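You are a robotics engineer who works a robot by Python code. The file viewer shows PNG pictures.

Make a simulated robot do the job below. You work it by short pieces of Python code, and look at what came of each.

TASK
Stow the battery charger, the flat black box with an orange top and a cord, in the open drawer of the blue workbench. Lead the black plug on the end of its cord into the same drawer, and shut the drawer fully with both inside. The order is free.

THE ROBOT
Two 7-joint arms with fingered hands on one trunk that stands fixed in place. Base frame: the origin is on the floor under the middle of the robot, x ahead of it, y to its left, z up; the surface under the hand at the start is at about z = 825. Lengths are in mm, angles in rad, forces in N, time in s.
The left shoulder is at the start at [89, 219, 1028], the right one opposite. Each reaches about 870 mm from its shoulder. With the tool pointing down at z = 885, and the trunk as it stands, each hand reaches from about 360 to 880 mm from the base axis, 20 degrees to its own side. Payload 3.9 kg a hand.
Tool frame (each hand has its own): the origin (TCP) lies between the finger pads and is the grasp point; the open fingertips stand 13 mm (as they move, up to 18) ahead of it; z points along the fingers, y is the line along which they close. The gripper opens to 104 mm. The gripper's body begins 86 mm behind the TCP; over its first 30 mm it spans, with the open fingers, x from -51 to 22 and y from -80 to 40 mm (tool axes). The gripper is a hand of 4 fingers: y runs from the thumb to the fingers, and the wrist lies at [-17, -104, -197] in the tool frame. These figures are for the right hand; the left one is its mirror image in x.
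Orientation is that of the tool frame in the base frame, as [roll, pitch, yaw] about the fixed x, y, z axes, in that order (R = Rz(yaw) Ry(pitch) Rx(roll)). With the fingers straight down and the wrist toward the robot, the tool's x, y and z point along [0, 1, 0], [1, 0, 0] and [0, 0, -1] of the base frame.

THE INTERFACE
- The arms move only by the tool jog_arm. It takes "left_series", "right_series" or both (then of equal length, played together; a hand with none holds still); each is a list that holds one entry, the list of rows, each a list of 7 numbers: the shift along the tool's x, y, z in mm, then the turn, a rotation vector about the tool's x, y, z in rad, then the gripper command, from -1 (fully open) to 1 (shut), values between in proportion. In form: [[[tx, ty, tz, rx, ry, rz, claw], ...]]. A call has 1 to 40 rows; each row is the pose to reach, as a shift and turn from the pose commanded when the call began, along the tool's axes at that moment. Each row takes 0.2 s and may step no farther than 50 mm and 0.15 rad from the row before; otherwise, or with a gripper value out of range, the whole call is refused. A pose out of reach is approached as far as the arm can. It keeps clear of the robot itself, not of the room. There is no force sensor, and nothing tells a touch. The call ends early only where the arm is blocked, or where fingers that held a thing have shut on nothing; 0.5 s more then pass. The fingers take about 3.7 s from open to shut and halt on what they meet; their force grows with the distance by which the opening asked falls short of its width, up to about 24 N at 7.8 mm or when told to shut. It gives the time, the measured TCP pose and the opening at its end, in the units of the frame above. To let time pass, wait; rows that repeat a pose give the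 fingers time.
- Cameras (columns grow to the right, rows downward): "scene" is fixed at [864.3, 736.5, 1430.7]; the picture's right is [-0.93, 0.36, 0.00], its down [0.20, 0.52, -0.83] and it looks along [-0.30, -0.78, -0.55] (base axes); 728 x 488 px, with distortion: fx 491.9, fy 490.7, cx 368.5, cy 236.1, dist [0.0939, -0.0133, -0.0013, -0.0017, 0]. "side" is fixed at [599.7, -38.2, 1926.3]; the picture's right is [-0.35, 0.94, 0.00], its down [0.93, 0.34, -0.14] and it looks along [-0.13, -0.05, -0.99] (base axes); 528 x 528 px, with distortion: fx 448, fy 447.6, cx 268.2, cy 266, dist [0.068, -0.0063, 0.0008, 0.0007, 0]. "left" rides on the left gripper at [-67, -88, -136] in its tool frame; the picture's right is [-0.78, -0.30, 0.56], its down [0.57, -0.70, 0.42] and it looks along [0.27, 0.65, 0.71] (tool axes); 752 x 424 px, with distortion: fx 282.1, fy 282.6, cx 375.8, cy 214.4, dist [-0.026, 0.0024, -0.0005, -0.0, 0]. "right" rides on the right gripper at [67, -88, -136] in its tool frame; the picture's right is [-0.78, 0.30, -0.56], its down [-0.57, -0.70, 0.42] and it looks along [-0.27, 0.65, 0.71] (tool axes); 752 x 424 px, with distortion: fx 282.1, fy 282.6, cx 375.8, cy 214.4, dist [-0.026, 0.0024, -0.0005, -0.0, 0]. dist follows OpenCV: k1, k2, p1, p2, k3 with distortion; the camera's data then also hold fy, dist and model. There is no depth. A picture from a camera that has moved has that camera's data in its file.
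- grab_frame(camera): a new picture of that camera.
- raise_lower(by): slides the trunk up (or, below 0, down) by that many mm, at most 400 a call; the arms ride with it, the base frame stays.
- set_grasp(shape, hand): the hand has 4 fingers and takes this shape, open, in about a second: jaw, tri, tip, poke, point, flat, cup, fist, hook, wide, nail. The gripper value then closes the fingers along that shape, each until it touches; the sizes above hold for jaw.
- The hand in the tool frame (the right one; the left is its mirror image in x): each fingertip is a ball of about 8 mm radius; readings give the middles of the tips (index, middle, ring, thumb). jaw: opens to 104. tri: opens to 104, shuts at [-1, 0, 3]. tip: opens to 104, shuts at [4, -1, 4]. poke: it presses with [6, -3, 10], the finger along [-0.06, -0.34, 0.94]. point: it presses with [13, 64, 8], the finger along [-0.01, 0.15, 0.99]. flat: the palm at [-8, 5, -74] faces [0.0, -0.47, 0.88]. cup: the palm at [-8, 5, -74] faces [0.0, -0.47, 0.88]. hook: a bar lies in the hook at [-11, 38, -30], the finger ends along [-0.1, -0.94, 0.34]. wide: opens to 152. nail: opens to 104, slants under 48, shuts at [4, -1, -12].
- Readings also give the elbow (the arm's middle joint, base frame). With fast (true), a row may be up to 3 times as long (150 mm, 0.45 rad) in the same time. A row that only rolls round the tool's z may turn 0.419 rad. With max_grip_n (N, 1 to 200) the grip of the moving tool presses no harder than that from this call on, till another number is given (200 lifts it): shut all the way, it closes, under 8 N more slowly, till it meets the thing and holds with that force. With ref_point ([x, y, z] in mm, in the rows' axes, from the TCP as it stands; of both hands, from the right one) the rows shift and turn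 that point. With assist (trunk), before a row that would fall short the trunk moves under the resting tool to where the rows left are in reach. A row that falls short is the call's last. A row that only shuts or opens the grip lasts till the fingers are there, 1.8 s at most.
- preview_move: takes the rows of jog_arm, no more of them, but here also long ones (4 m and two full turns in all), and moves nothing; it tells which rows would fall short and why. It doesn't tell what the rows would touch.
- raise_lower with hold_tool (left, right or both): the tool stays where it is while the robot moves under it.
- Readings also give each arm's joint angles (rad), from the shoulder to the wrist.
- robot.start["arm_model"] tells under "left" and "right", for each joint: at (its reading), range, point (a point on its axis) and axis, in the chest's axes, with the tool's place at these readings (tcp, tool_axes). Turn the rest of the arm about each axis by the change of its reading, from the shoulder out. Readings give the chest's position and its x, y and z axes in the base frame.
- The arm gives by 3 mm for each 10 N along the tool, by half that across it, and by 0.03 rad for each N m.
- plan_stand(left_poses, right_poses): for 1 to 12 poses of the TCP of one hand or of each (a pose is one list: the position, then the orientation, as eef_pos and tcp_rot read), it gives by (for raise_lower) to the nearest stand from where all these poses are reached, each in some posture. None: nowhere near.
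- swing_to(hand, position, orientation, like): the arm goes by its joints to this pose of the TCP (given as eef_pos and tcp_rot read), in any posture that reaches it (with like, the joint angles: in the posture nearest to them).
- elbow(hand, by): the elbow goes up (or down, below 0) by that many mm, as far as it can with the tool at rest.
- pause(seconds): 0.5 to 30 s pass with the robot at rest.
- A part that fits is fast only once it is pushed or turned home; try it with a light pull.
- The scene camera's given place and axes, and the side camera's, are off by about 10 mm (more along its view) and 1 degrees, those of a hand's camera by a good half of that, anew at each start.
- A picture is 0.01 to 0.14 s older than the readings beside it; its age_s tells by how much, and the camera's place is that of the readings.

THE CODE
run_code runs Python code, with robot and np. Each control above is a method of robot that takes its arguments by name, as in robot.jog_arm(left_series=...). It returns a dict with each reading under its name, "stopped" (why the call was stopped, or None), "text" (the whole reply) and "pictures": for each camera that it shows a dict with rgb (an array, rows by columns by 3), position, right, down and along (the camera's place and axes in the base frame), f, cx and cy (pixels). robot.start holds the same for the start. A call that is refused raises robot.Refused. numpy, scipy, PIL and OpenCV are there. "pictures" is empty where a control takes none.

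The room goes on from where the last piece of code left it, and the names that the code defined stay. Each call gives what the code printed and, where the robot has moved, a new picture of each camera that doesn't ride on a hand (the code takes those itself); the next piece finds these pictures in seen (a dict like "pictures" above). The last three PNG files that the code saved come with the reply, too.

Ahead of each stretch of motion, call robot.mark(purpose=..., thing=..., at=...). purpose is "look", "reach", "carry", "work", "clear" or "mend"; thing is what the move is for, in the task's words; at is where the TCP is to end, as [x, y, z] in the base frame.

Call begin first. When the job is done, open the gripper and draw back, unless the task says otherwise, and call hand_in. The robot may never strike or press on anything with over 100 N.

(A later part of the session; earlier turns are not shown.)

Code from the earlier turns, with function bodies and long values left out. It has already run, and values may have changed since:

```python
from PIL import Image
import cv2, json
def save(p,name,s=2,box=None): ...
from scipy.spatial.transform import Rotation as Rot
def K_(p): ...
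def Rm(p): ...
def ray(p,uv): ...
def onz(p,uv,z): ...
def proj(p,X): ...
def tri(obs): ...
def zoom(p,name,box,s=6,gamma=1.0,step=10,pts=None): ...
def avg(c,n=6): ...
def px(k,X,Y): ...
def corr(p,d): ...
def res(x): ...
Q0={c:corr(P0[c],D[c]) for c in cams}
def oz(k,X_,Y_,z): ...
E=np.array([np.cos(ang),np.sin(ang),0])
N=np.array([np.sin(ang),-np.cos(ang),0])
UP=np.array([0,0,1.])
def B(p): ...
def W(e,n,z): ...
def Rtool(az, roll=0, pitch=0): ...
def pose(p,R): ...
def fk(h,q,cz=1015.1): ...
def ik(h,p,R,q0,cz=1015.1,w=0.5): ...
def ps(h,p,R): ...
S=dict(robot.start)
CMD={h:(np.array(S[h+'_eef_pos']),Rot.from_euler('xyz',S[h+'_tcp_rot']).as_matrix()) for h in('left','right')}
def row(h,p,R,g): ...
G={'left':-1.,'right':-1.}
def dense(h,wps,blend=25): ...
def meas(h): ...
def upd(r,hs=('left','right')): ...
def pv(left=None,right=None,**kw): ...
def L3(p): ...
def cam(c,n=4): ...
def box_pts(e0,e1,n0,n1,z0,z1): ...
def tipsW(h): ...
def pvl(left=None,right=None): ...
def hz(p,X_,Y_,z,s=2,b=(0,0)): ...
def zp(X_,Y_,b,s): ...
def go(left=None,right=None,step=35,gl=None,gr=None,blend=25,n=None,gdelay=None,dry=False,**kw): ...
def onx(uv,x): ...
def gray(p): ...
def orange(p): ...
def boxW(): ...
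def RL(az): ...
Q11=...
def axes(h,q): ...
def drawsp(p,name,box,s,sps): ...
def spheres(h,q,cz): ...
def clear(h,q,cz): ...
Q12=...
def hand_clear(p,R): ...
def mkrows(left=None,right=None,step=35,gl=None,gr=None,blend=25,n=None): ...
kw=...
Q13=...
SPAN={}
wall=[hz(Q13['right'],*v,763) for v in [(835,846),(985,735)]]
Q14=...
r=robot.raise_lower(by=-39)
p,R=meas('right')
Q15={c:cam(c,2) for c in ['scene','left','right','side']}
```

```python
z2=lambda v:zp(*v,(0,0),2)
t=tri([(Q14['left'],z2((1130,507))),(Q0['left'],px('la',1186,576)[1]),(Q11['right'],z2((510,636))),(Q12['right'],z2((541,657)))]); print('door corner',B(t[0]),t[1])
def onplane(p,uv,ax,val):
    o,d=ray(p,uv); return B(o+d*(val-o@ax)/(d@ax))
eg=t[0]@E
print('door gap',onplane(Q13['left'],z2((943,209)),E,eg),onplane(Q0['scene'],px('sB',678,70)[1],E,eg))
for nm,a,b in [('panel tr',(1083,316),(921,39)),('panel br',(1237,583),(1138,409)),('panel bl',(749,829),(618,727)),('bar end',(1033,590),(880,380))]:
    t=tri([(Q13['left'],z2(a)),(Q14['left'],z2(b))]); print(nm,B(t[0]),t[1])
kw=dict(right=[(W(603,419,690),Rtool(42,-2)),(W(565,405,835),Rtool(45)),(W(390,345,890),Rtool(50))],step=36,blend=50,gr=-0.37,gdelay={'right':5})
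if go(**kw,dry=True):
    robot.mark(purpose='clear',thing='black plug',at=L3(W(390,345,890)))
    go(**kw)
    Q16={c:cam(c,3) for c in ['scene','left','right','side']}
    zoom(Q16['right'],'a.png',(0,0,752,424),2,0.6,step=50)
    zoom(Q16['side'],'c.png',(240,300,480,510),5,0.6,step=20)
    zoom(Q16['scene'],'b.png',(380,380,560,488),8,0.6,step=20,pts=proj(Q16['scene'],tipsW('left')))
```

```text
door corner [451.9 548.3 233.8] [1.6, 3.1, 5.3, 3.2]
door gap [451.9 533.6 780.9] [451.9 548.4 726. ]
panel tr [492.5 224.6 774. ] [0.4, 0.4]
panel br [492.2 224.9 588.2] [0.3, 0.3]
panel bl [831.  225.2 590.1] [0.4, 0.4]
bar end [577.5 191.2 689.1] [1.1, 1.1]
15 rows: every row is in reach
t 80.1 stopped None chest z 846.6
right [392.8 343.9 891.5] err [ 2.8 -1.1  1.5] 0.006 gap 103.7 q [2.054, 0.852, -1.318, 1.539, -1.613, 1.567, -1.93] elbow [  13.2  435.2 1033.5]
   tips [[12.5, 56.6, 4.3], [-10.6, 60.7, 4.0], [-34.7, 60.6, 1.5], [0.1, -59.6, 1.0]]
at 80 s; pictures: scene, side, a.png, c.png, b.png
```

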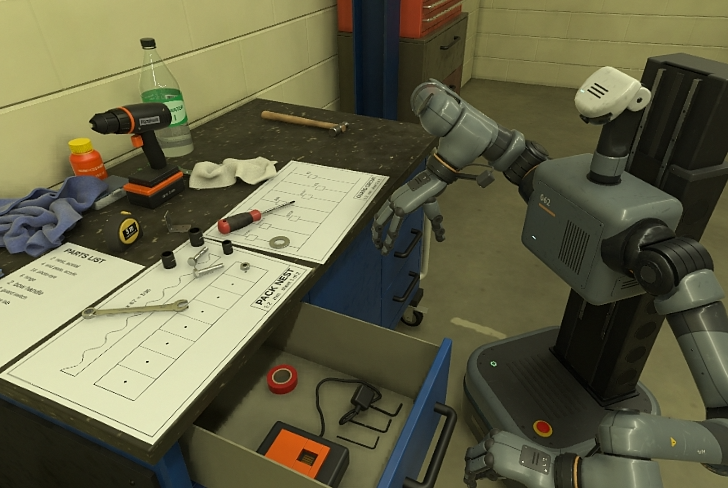

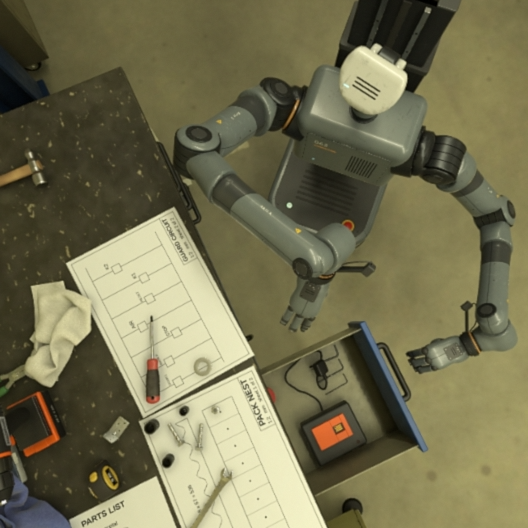

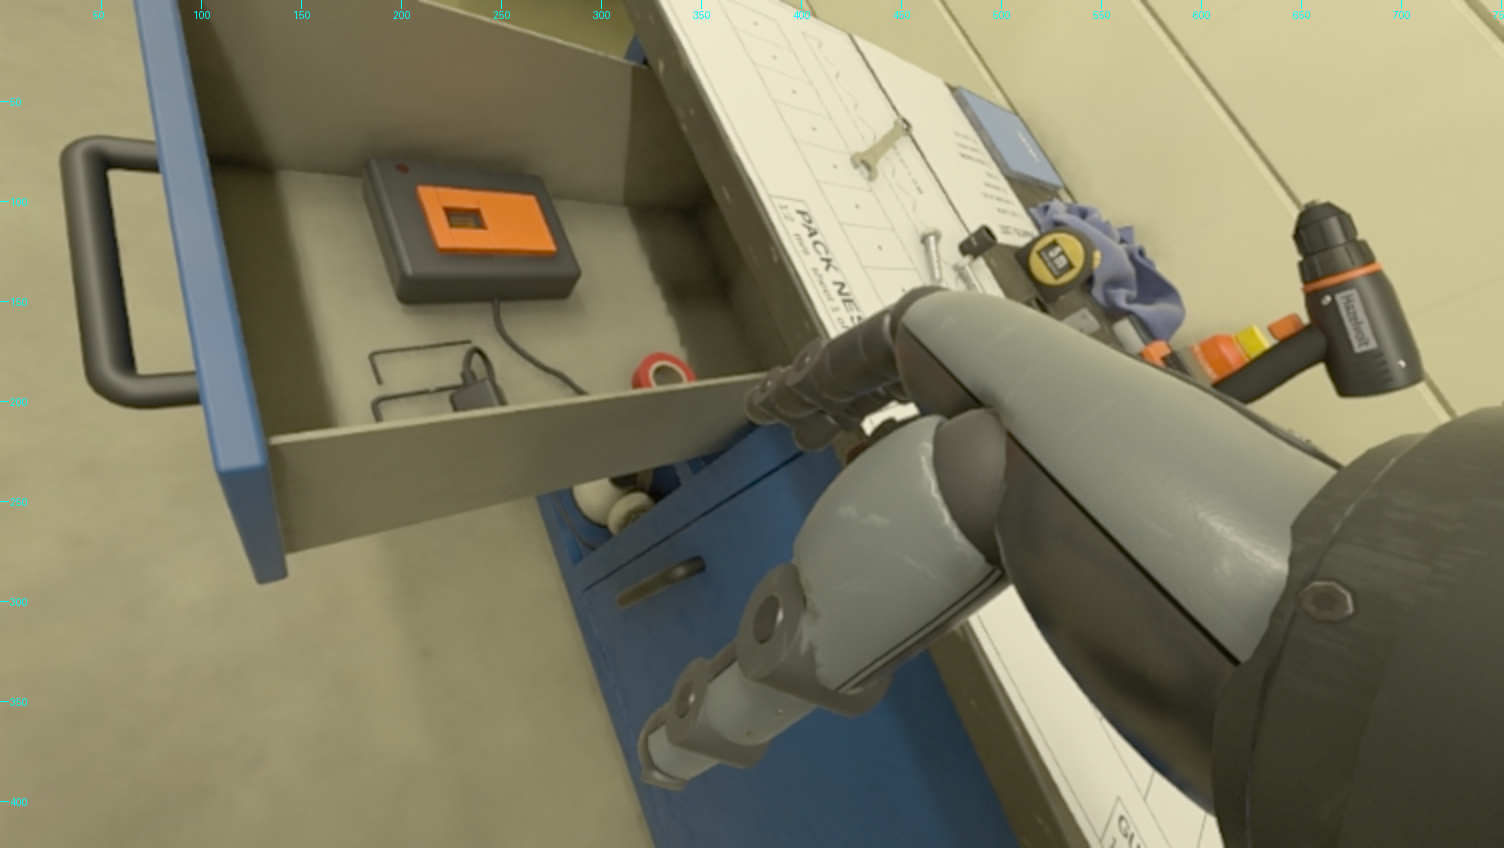

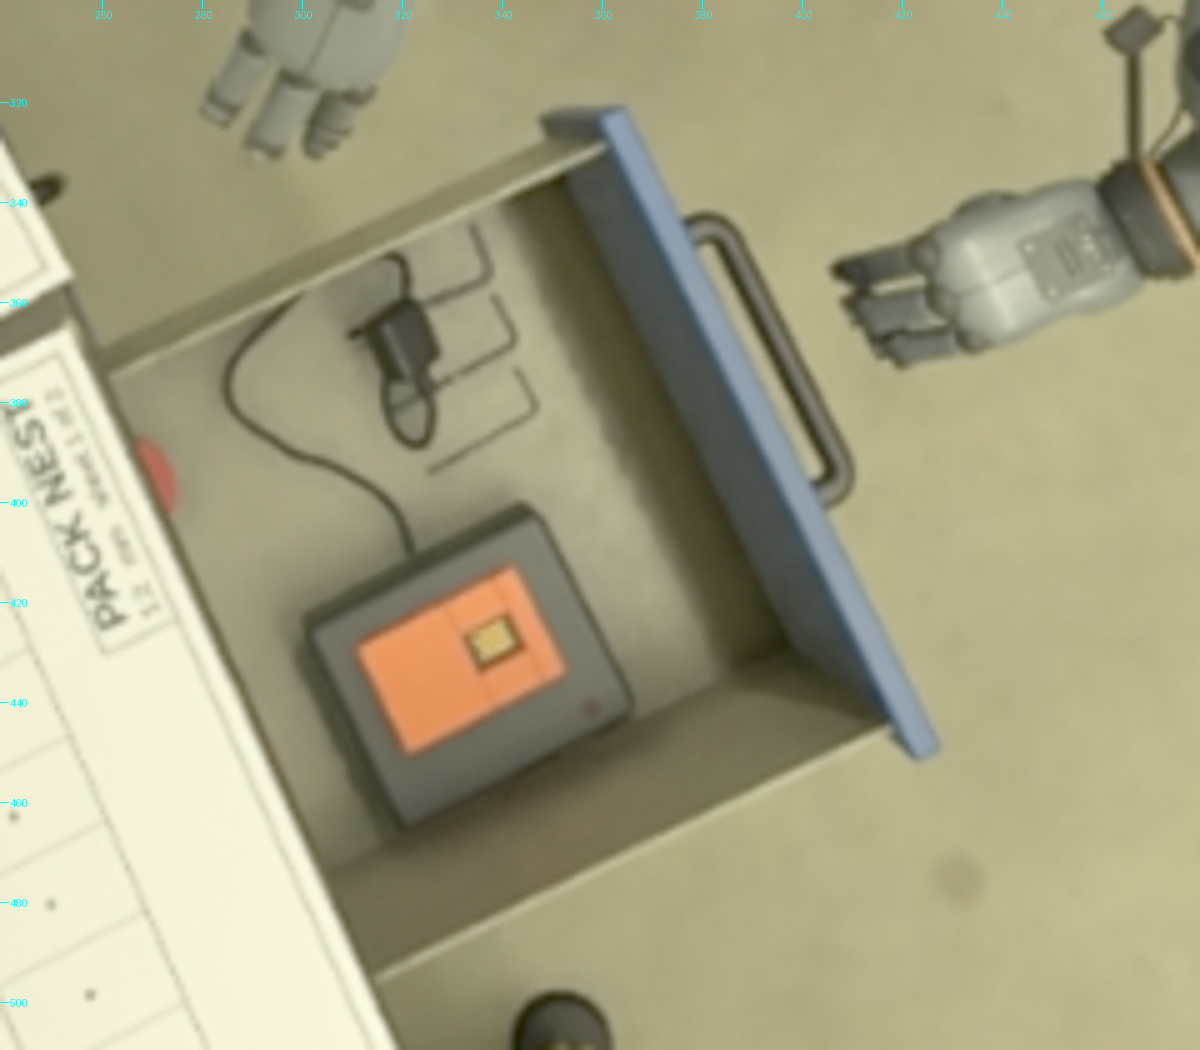

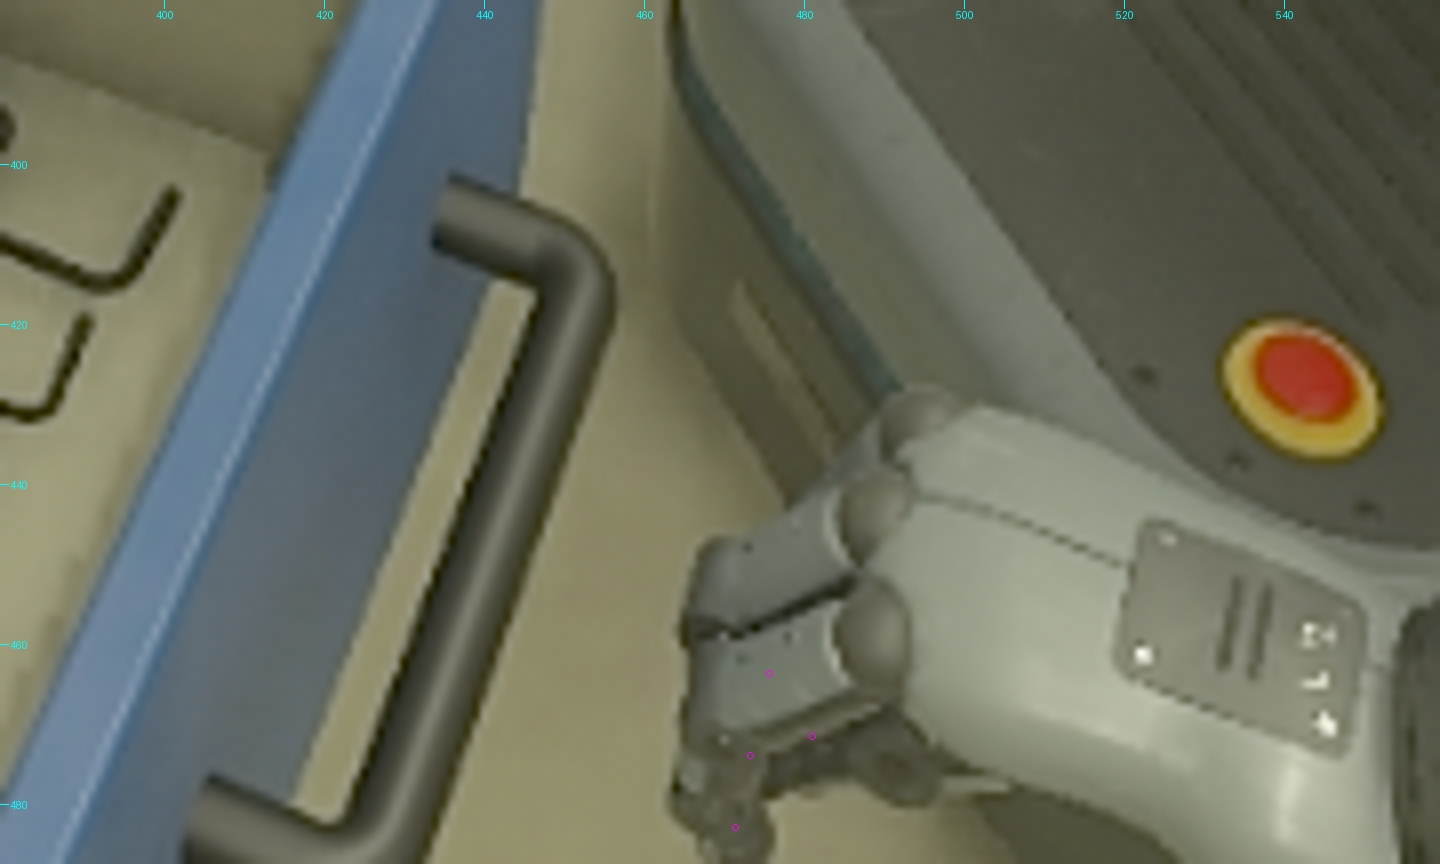

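```python
s8=lambda v:zp(*v,(380,380),8)
for nm,v,e_ in [('mid PIP',(722,578),649),('mid DIP',(715,690),649),('mid MCP',(872,515),649),('ring PIP',(730,725),671),('ring DIP',(705,790),670),('ring MCP',(868,632),672),('idx MCP',(915,430),626)]:
    print(nm,onplane(Q16['scene'],s8(v),E,e_))
print('tips',[B(t) for t in tipsW('left')])
for nm,v,e_ in [('idx PIP',(682,416),618),('idx DIP',(737,474),621)]: print(nm,onplane(Q16['left'],z2(v),E,e_))
print('front from side',[hz(Q16['side'],*v,685,5,(240,300)) for v in [(832,268),(842,303),(872,345),(780,350)]])
for pit in (-30,-20,-12):
    pvl(left=[(W(640,150,661),Rtool(90,0,pit)),(W(640,300,661),Rtool(90,0,pit)),(W(640,490,661),Rtool(90,0,pit))])
    q=np.array(S['left_joint angles'])
    for n_ in (150,230,310,390,480):
        q,err=ik('left',W(640,n_,661),Rtool(90,0,pit),q,846.6)
    print(pit,q,err,B(fk('left',q,846.6)[2][3]),clear('left',q,846.6)['top'])
```

```text
mid PIP [649.  141.6 708. ]
mid DIP [649.  139.3 672.5]
mid MCP [649.  116.6 744.1]
ring PIP [671.  133.3 697.7]
ring DIP [670.  136.  672.8]
ring MCP [672.  112.2 743.3]
idx MCP [626.  113.2 741.8]
tips [array([631.9, 131. , 658.5]), array([650.5, 130.4, 658.7]), array([668.6, 129.2, 662.8]), array([639.1, 120.2, 655.3])]
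idx PIP [618.  117.2 704. ]
idx DIP [621.  125.7 679. ]
front from side [array([625.1, 142.2, 685. ]), array([643.7, 146. , 685. ]), array([669.8, 141.8, 685. ]), array([651.8, 187.6, 685. ])]
every row is in reach
-30 [ 0.89   0.479 -0.306  1.178  1.234 -0.858 -0.553] 0.0012174708293584652 [448.4  14.1 715.4] (67, 27)
every row is in reach
-20 [ 1.01   0.491 -0.403  1.081  1.188 -0.972 -0.457] 0.001631357320147683 [455.3  32.7 745.4] (60, 27)
every row is in reach
-12 [ 1.124  0.473 -0.474  0.954  1.175 -1.067 -0.427] 0.002351197438174335 [454.3  54.5 772.8] (57, 27)
at 80 s; pictures: scene, side
```

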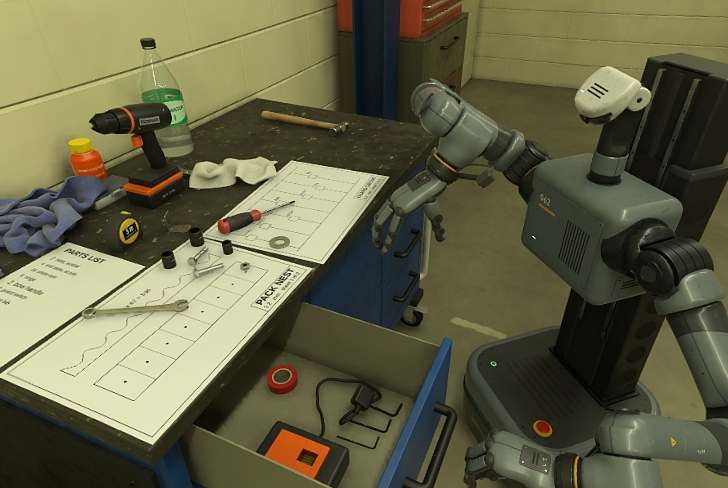

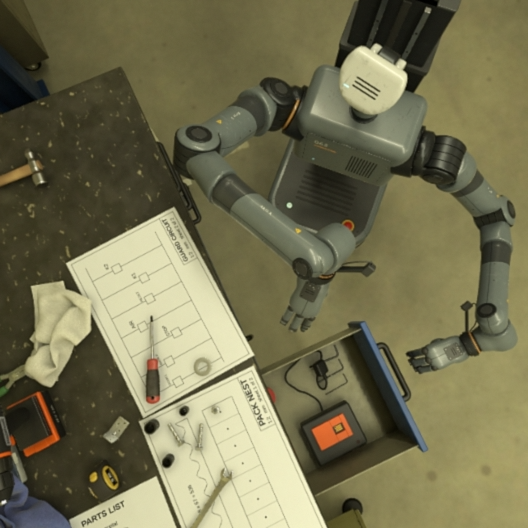

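```python
robot.mark(purpose='work',thing='drawer',at=L3(W(641,470,661)))
RP=Rtool(90,0,-28)
go(left=[(W(641,160,661),RP),(W(641,445,661),RP)],step=18)
Q17={c:cam(c,3) for c in ['scene','left','right','side']}
zoom(Q17['right'],'a.png',(200,0,500,320),4,0.55,step=50)
zoom(Q17['left'],'c.png',(0,0,752,424),2,0.55,step=50)
zoom(Q17['scene'],'b.png',(140,270,400,488),5,0.55,step=20,pts=proj(Q17['scene'],tipsW('left')))
```

```text
t 85.2 stopped None chest z 846.6
left [639.3 445.1 660.8] err [-1.7  0.1 -0.2] 0.006 gap 0.0 q [0.808, 0.578, -0.326, 1.33, 1.251, -0.883, -0.482] elbow [456.4 -17.9 705.5]
   tips [[-7.1, 3.9, 4.6], [11.0, 1.9, 3.2], [29.7, 4.5, 0.2], [0.7, -6.7, 3.3]]
at 85 s; pictures: scene, side, a.png, c.png, b.png
```

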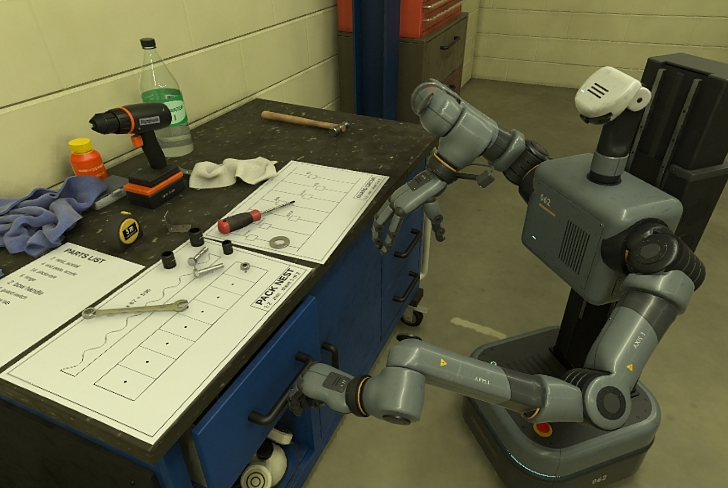

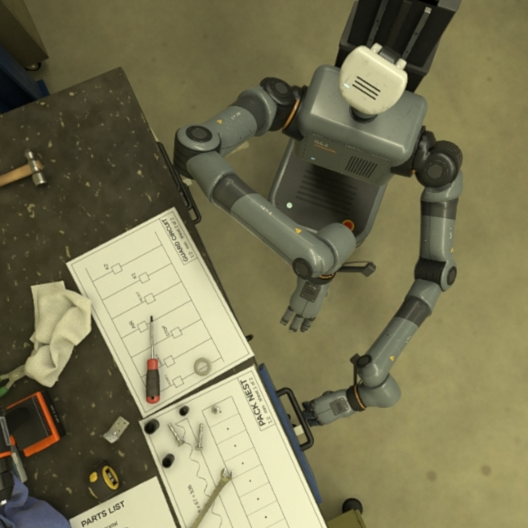

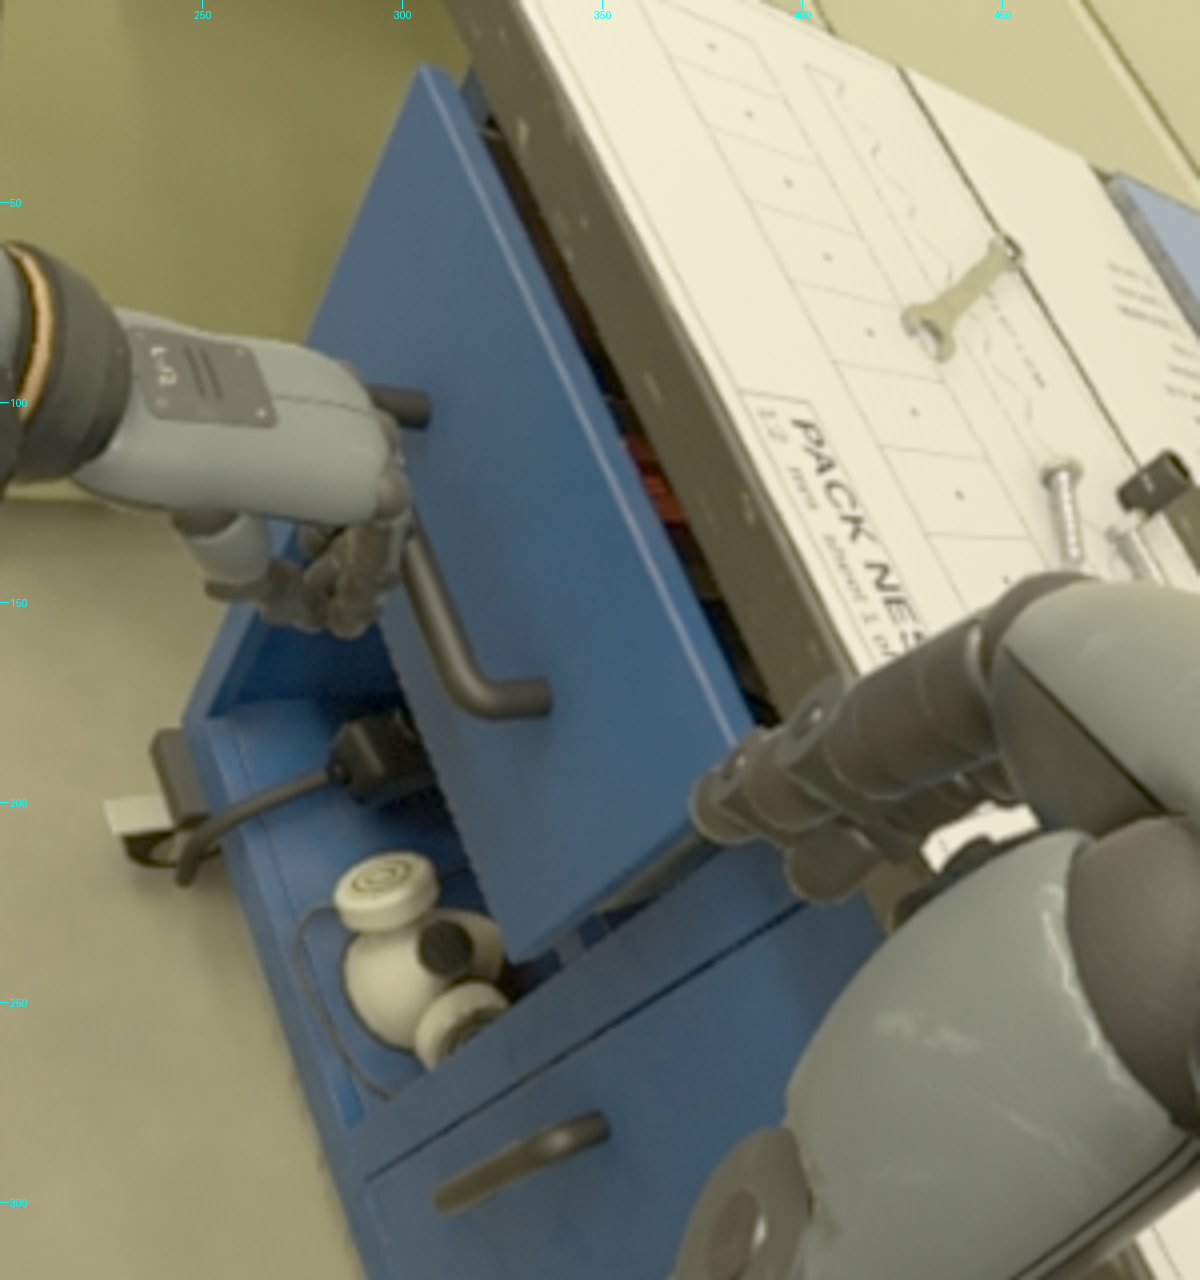

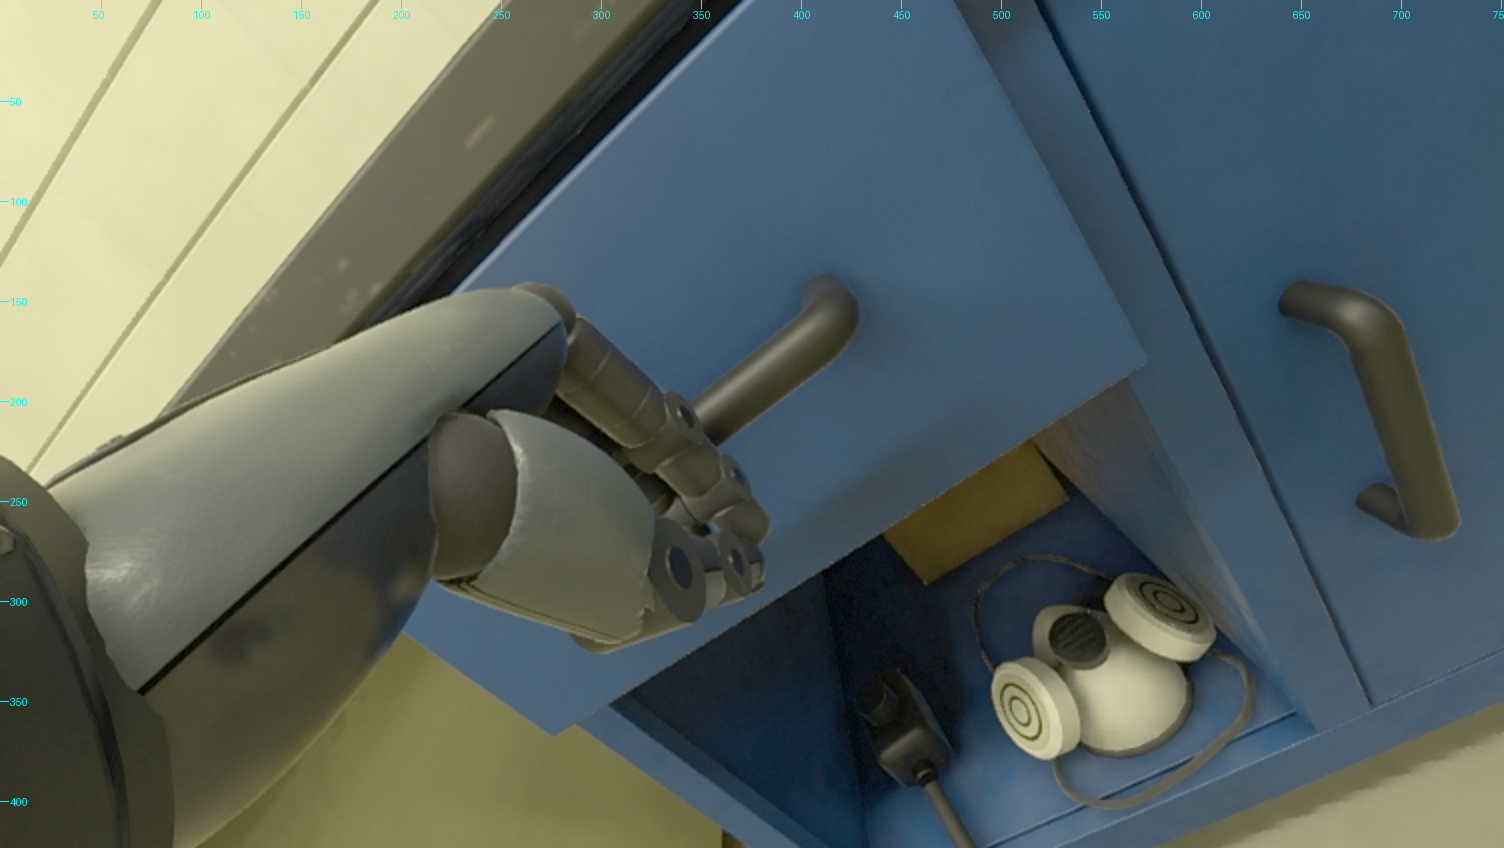

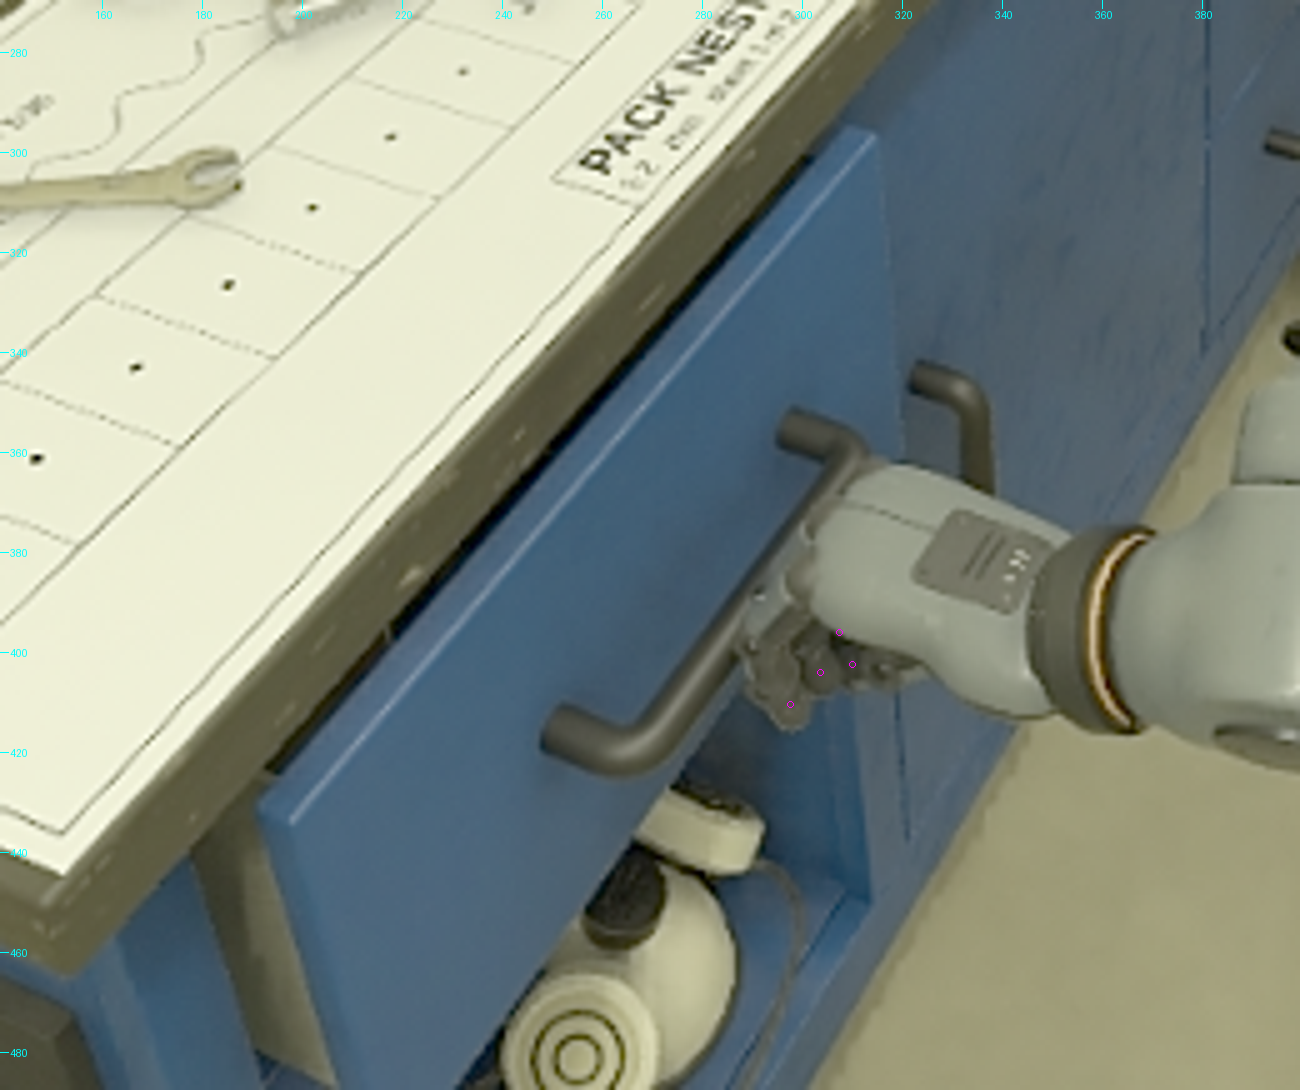

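```python
zr=lambda v:zp(*v,(200,0),4); zs=lambda v:zp(*v,(140,270),5)
for nm,o in [('door handle foot',dict(right=zr((602,1127)),left=z2((1296,298)),scene=zs((918,376)))),
             ('door corner',dict(right=zr((365,1181)),left=z2((1370,703)),scene=zs((908,842)))),
             ('frame corner',dict(right=zr((347,1130)),left=z2((1318,734)),scene=zs((872,903)))),
             ('drawer handle foot',dict(right=zr((546,696)),left=z2((826,298)),scene=zs((788,426)))),
             ('panel br',dict(right=zr((518,961)),left=z2((1148,360)))),
             ('panel tl',dict(right=zr((421,63)),scene=zs((293,828))))]:
    t=tri([(Q17[c],uv) for c,uv in o.items()]); print(nm,B(t[0]),t[1])
```

```text
door handle foot [410.5 547.6 543.5] [2.0, 2.4, 1.0]
door corner [452.1 548.7 233.2] [2.4, 3.5, 1.4]
frame corner [489.8 548.1 231.7] [1.3, 1.8, 0.8]
drawer handle foot [573.9 506.3 688.2] [0.3, 0.9, 0.8]
panel br [491.4 506.9 591.2] [0.3, 0.3]
panel tl [830.3 509.4 772.8] [0.5, 0.5]
at 85 s; pictures: none, as the robot has not moved
```

```python
robot.mark(purpose='work',thing='drawer',at=L3(W(641,488,661)))
go(left=[(W(641,473,661),RP)],n=4)
lag=(CMD['left'][0]-meas('left')[0])@N
if lag<2 and S['left_fingertips'][1][1]>-1:
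    go(left=[(W(641,488,661),RP)],n=4)
Q18={c:cam(c,3) for c in ['scene','left','right','side']}
zoom(Q18['right'],'a.png',(200,0,500,320),4,0.55,step=50)
zoom(Q18['left'],'c.png',(0,0,752,424),2,0.55,step=50)
zoom(Q18['scene'],'b.png',(140,270,400,488),5,0.55,step=20,pts=proj(Q18['scene'],tipsW('left')))
```

```text
t 86.4 stopped None chest z 846.6
left [640.7 473.  660.5] err [-0.3  0.  -0.5] 0.006 gap 0.0 q [0.892, 0.524, -0.353, 1.208, 1.248, -0.862, -0.51] elbow [454.3   6.5 717.6]
   tips [[-7.1, 3.9, 4.6], [11.1, 0.6, 2.2], [29.7, 4.5, 0.2], [0.7, -6.7, 3.3]]
t 88.2 stopped None chest z 846.6
left [641.3 488.8 661. ] err [0.3 0.8 0. ] 0.006 gap 0.0 q [0.941, 0.492, -0.365, 1.131, 1.251, -0.85, -0.536] elbow [453.8  20.8 729.4]
   tips [[-7.1, 3.9, 4.6], [11.2, 3.4, 3.3], [29.7, 4.5, 0.2], [0.7, -6.7, 3.3]]
at 88 s; pictures: scene, side, a.png, c.png, b.png
```

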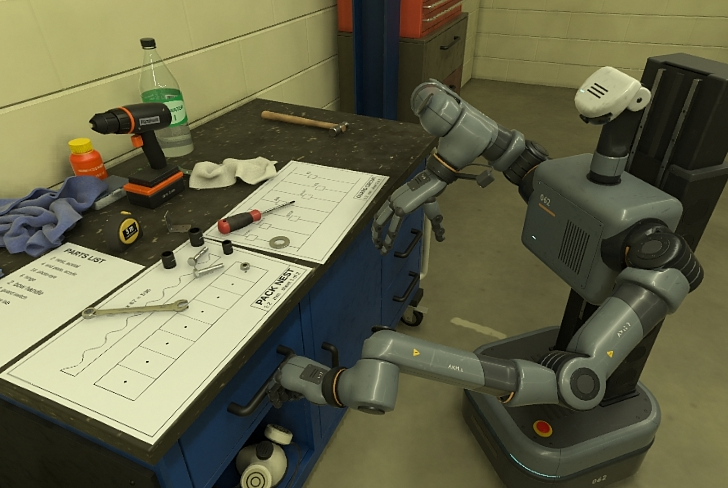

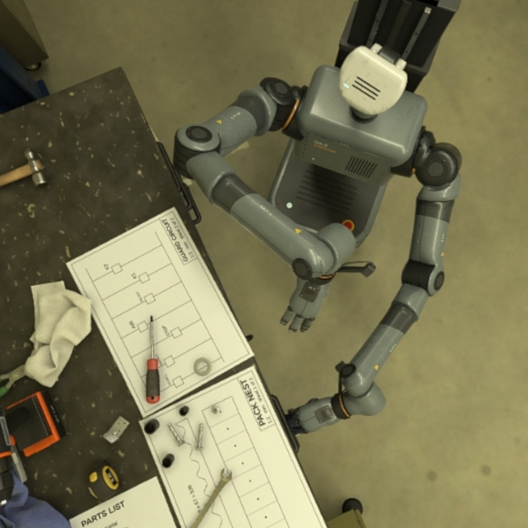

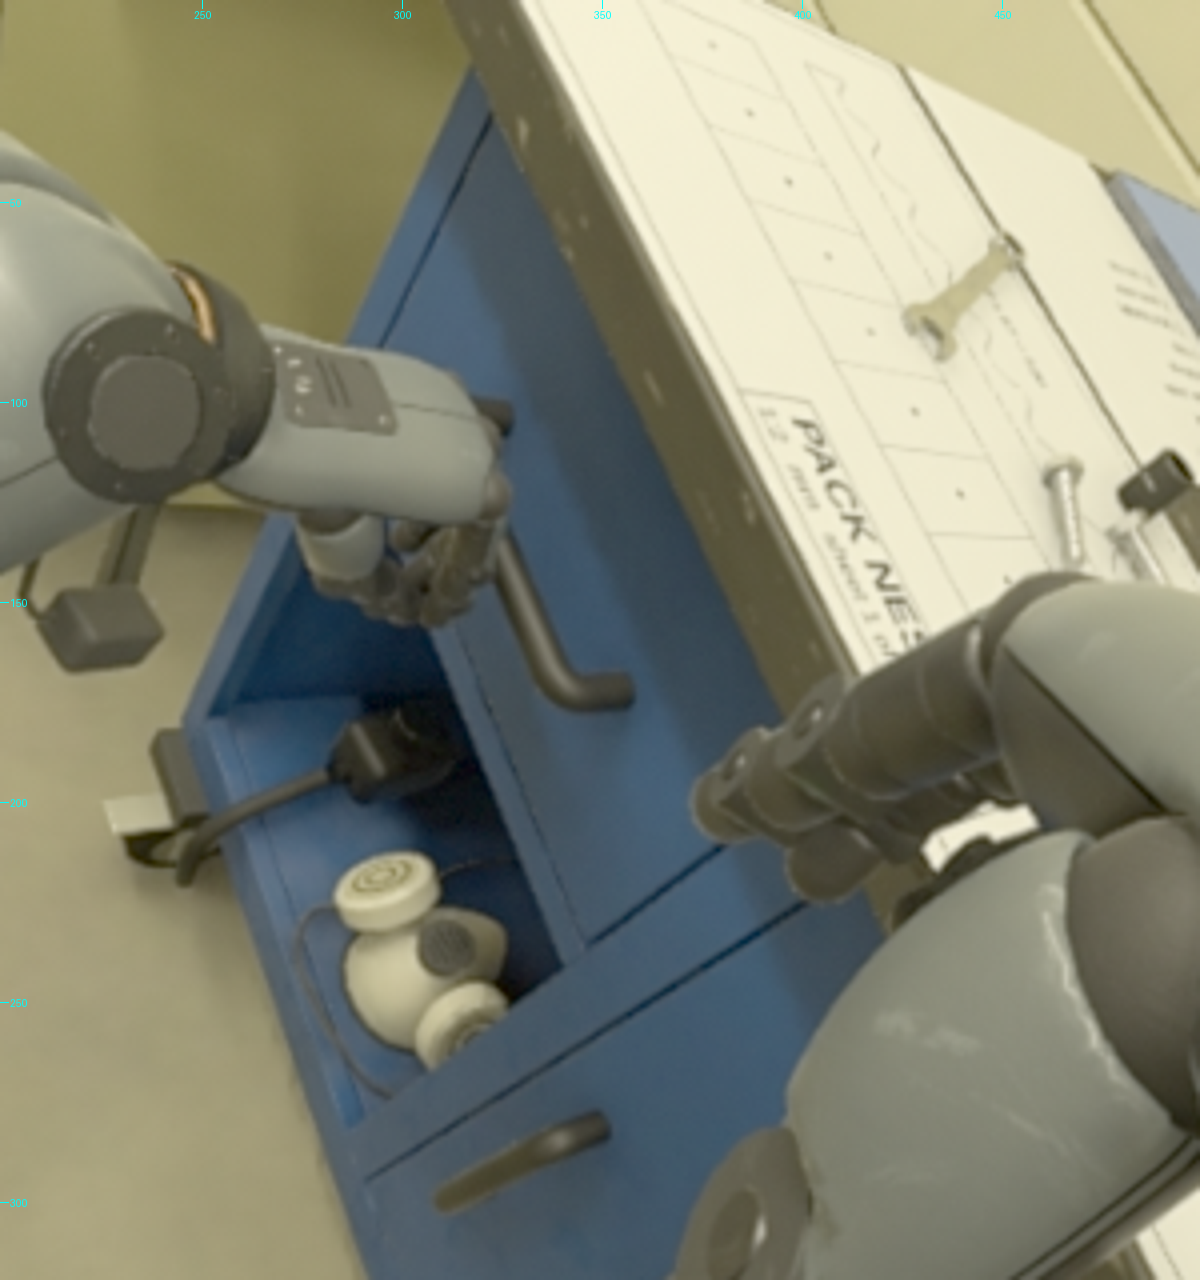

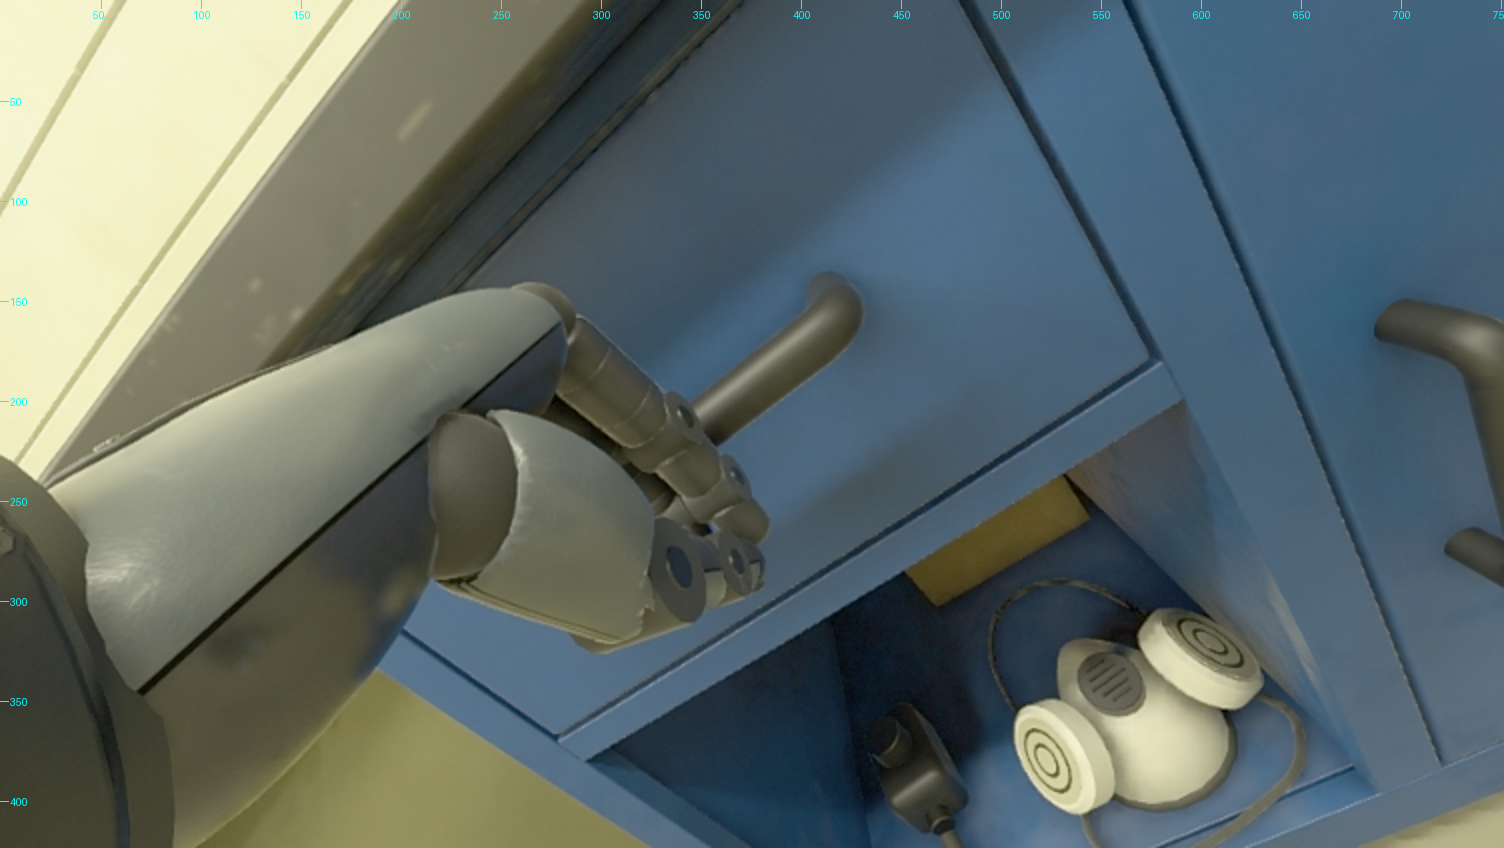

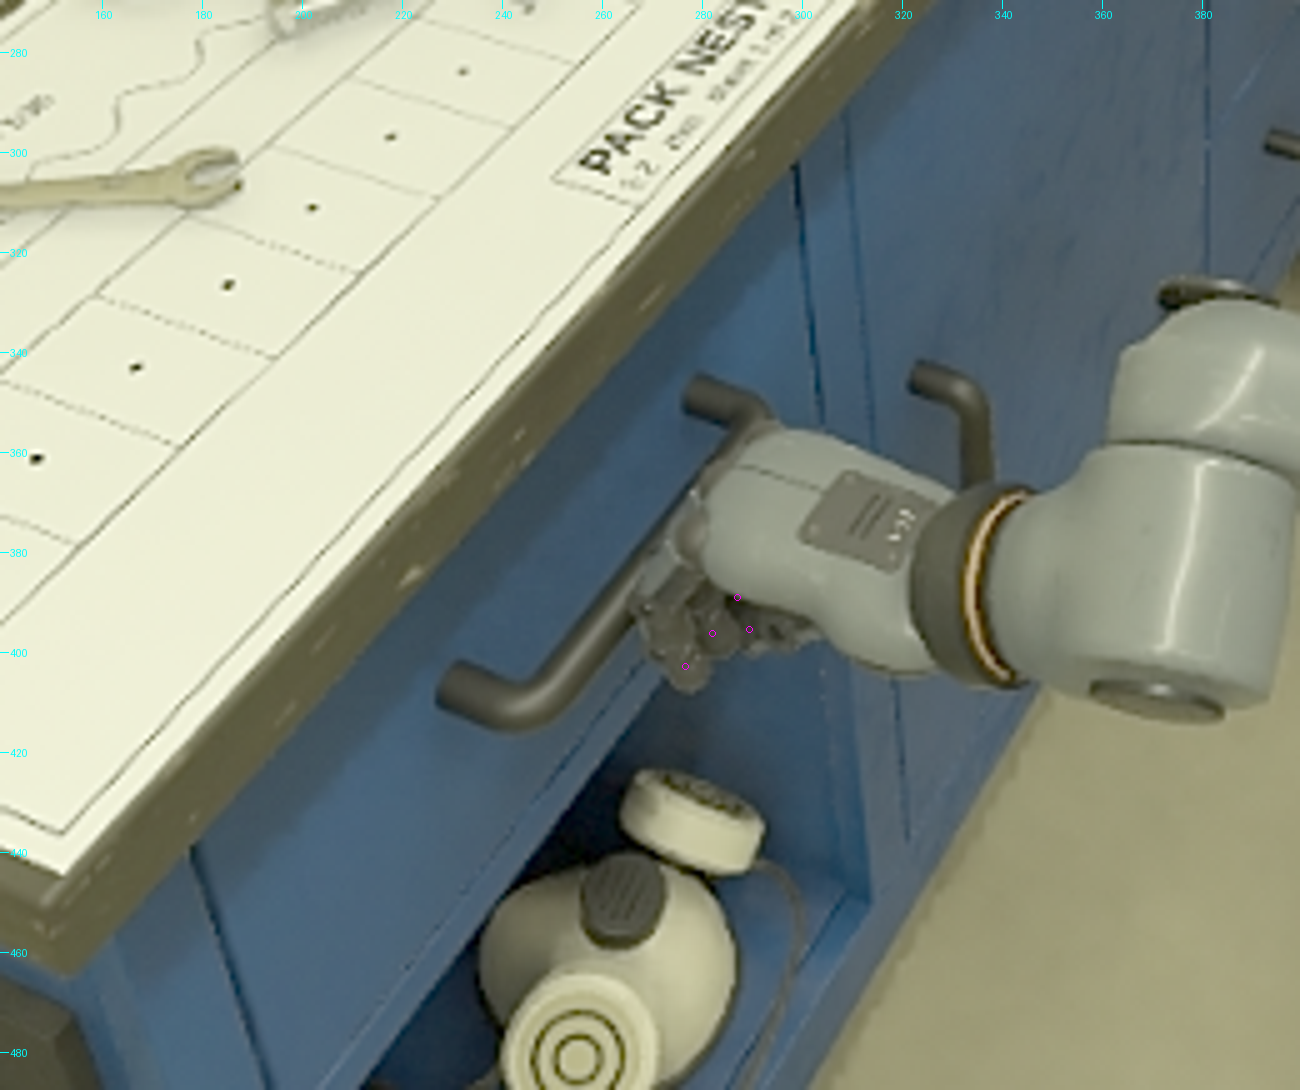

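```python
def shift(a,b,box):
    A=np.asarray(a['rgb'],float).mean(2).astype('float32');Bm=np.asarray(b['rgb'],float).mean(2).astype('float32')
    x0,y0,x1,y1=box; M=np.array([[1,0,x0],[0,1,y0]],'float32')
    _,M=cv2.findTransformECC(A[y0:y1,x0:x1],Bm,M,cv2.MOTION_TRANSLATION,(3,100,1e-5),None,1); return (M[:,2]-[x0,y0]).round(2)
go(left=[(W(641,492,661),RP)],n=3)
Q19={c:cam(c,4) for c in ['scene','right']}
print('handle px shift (0.5 px per mm)',shift(Q18['scene'],Q19['scene'],(222,396,252,420)),shift(Q18['right'],Q19['right'],(334,162,364,182)),'bench',shift(Q0['scene'],Q19['scene'],(240,270,300,310)))
```

```text
t 88.9 stopped None chest z 846.6
left [640.9 488.3 661.1] err [-0.1 -3.7  0.1] 0.006 gap 0.0 q [0.948, 0.487, -0.365, 1.119, 1.253, -0.848, -0.539] elbow [453.6  22.5 729. ]
   tips [[-7.1, 3.9, 4.6], [10.5, 0.8, 2.8], [29.7, 4.5, 0.2], [0.7, -6.7, 3.3]]
handle px shift (0.5 px per mm) [0. 0.] [0.32 0.16] bench [0. 0.]
at 89 s; pictures: scene, side
```

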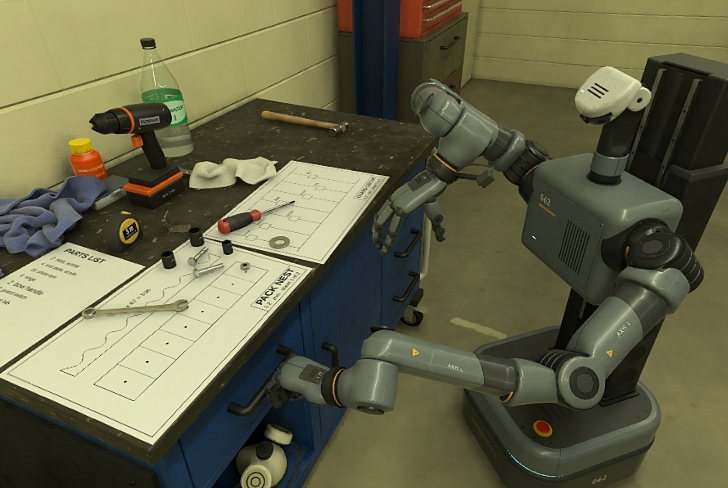

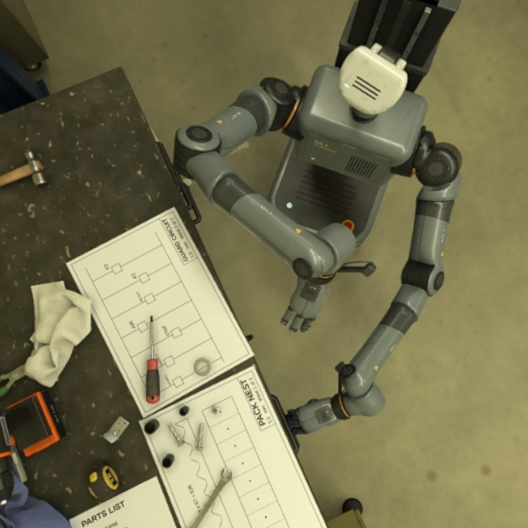

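```python
robot.mark(purpose='clear',thing='drawer',at=L3(W(641,290,720)))
go(left=[(W(641,290,720),RP)],gl=-0.37,n=14,gdelay={'left':3})
Q20={c:cam(c,4) for c in ['scene','side']}
print('handle',shift(Q19['scene'],Q20['scene'],(222,396,252,420)),'bench',shift(Q0['scene'],Q20['scene'],(240,270,300,310)))
ims=[]
for p in (Q0['side'],Q20['side']):
    zoom(p,'t.png',(0,140,280,528),2.7,0.8,step=40); ims.append(np.array(Image.open('t.png')))
Image.fromarray(np.hstack(ims)).save('a.png')
for nm,bx in [('washer',(189,358,210,379)),('screwdriver handle',(142,355,161,404))]:
    print(nm,shift(Q0['side'],Q20['side'],bx)*2.45,'mm')
```

```text
t 92.6 stopped None chest z 846.8
left [640.5 288.3 718.8] err [-0.5 -1.7 -1.2] 0.006 gap 103.0 q [0.469, 0.869, -0.031, 1.792, 1.431, -1.056, -0.4] elbow [ 456.2 -152.8  697.7]
   tips [[-11.2, 58.2, 3.4], [11.0, 60.2, 4.6], [35.8, 59.4, 0.2], [0.4, -58.7, 1.0]]
handle [0.01 0.01] bench [0. 0.]
washer [ 5.611 -6.493] mm
screwdriver handle [1.421 1.69 ] mm
at 93 s; pictures: scene, side, t.png, a.png
```

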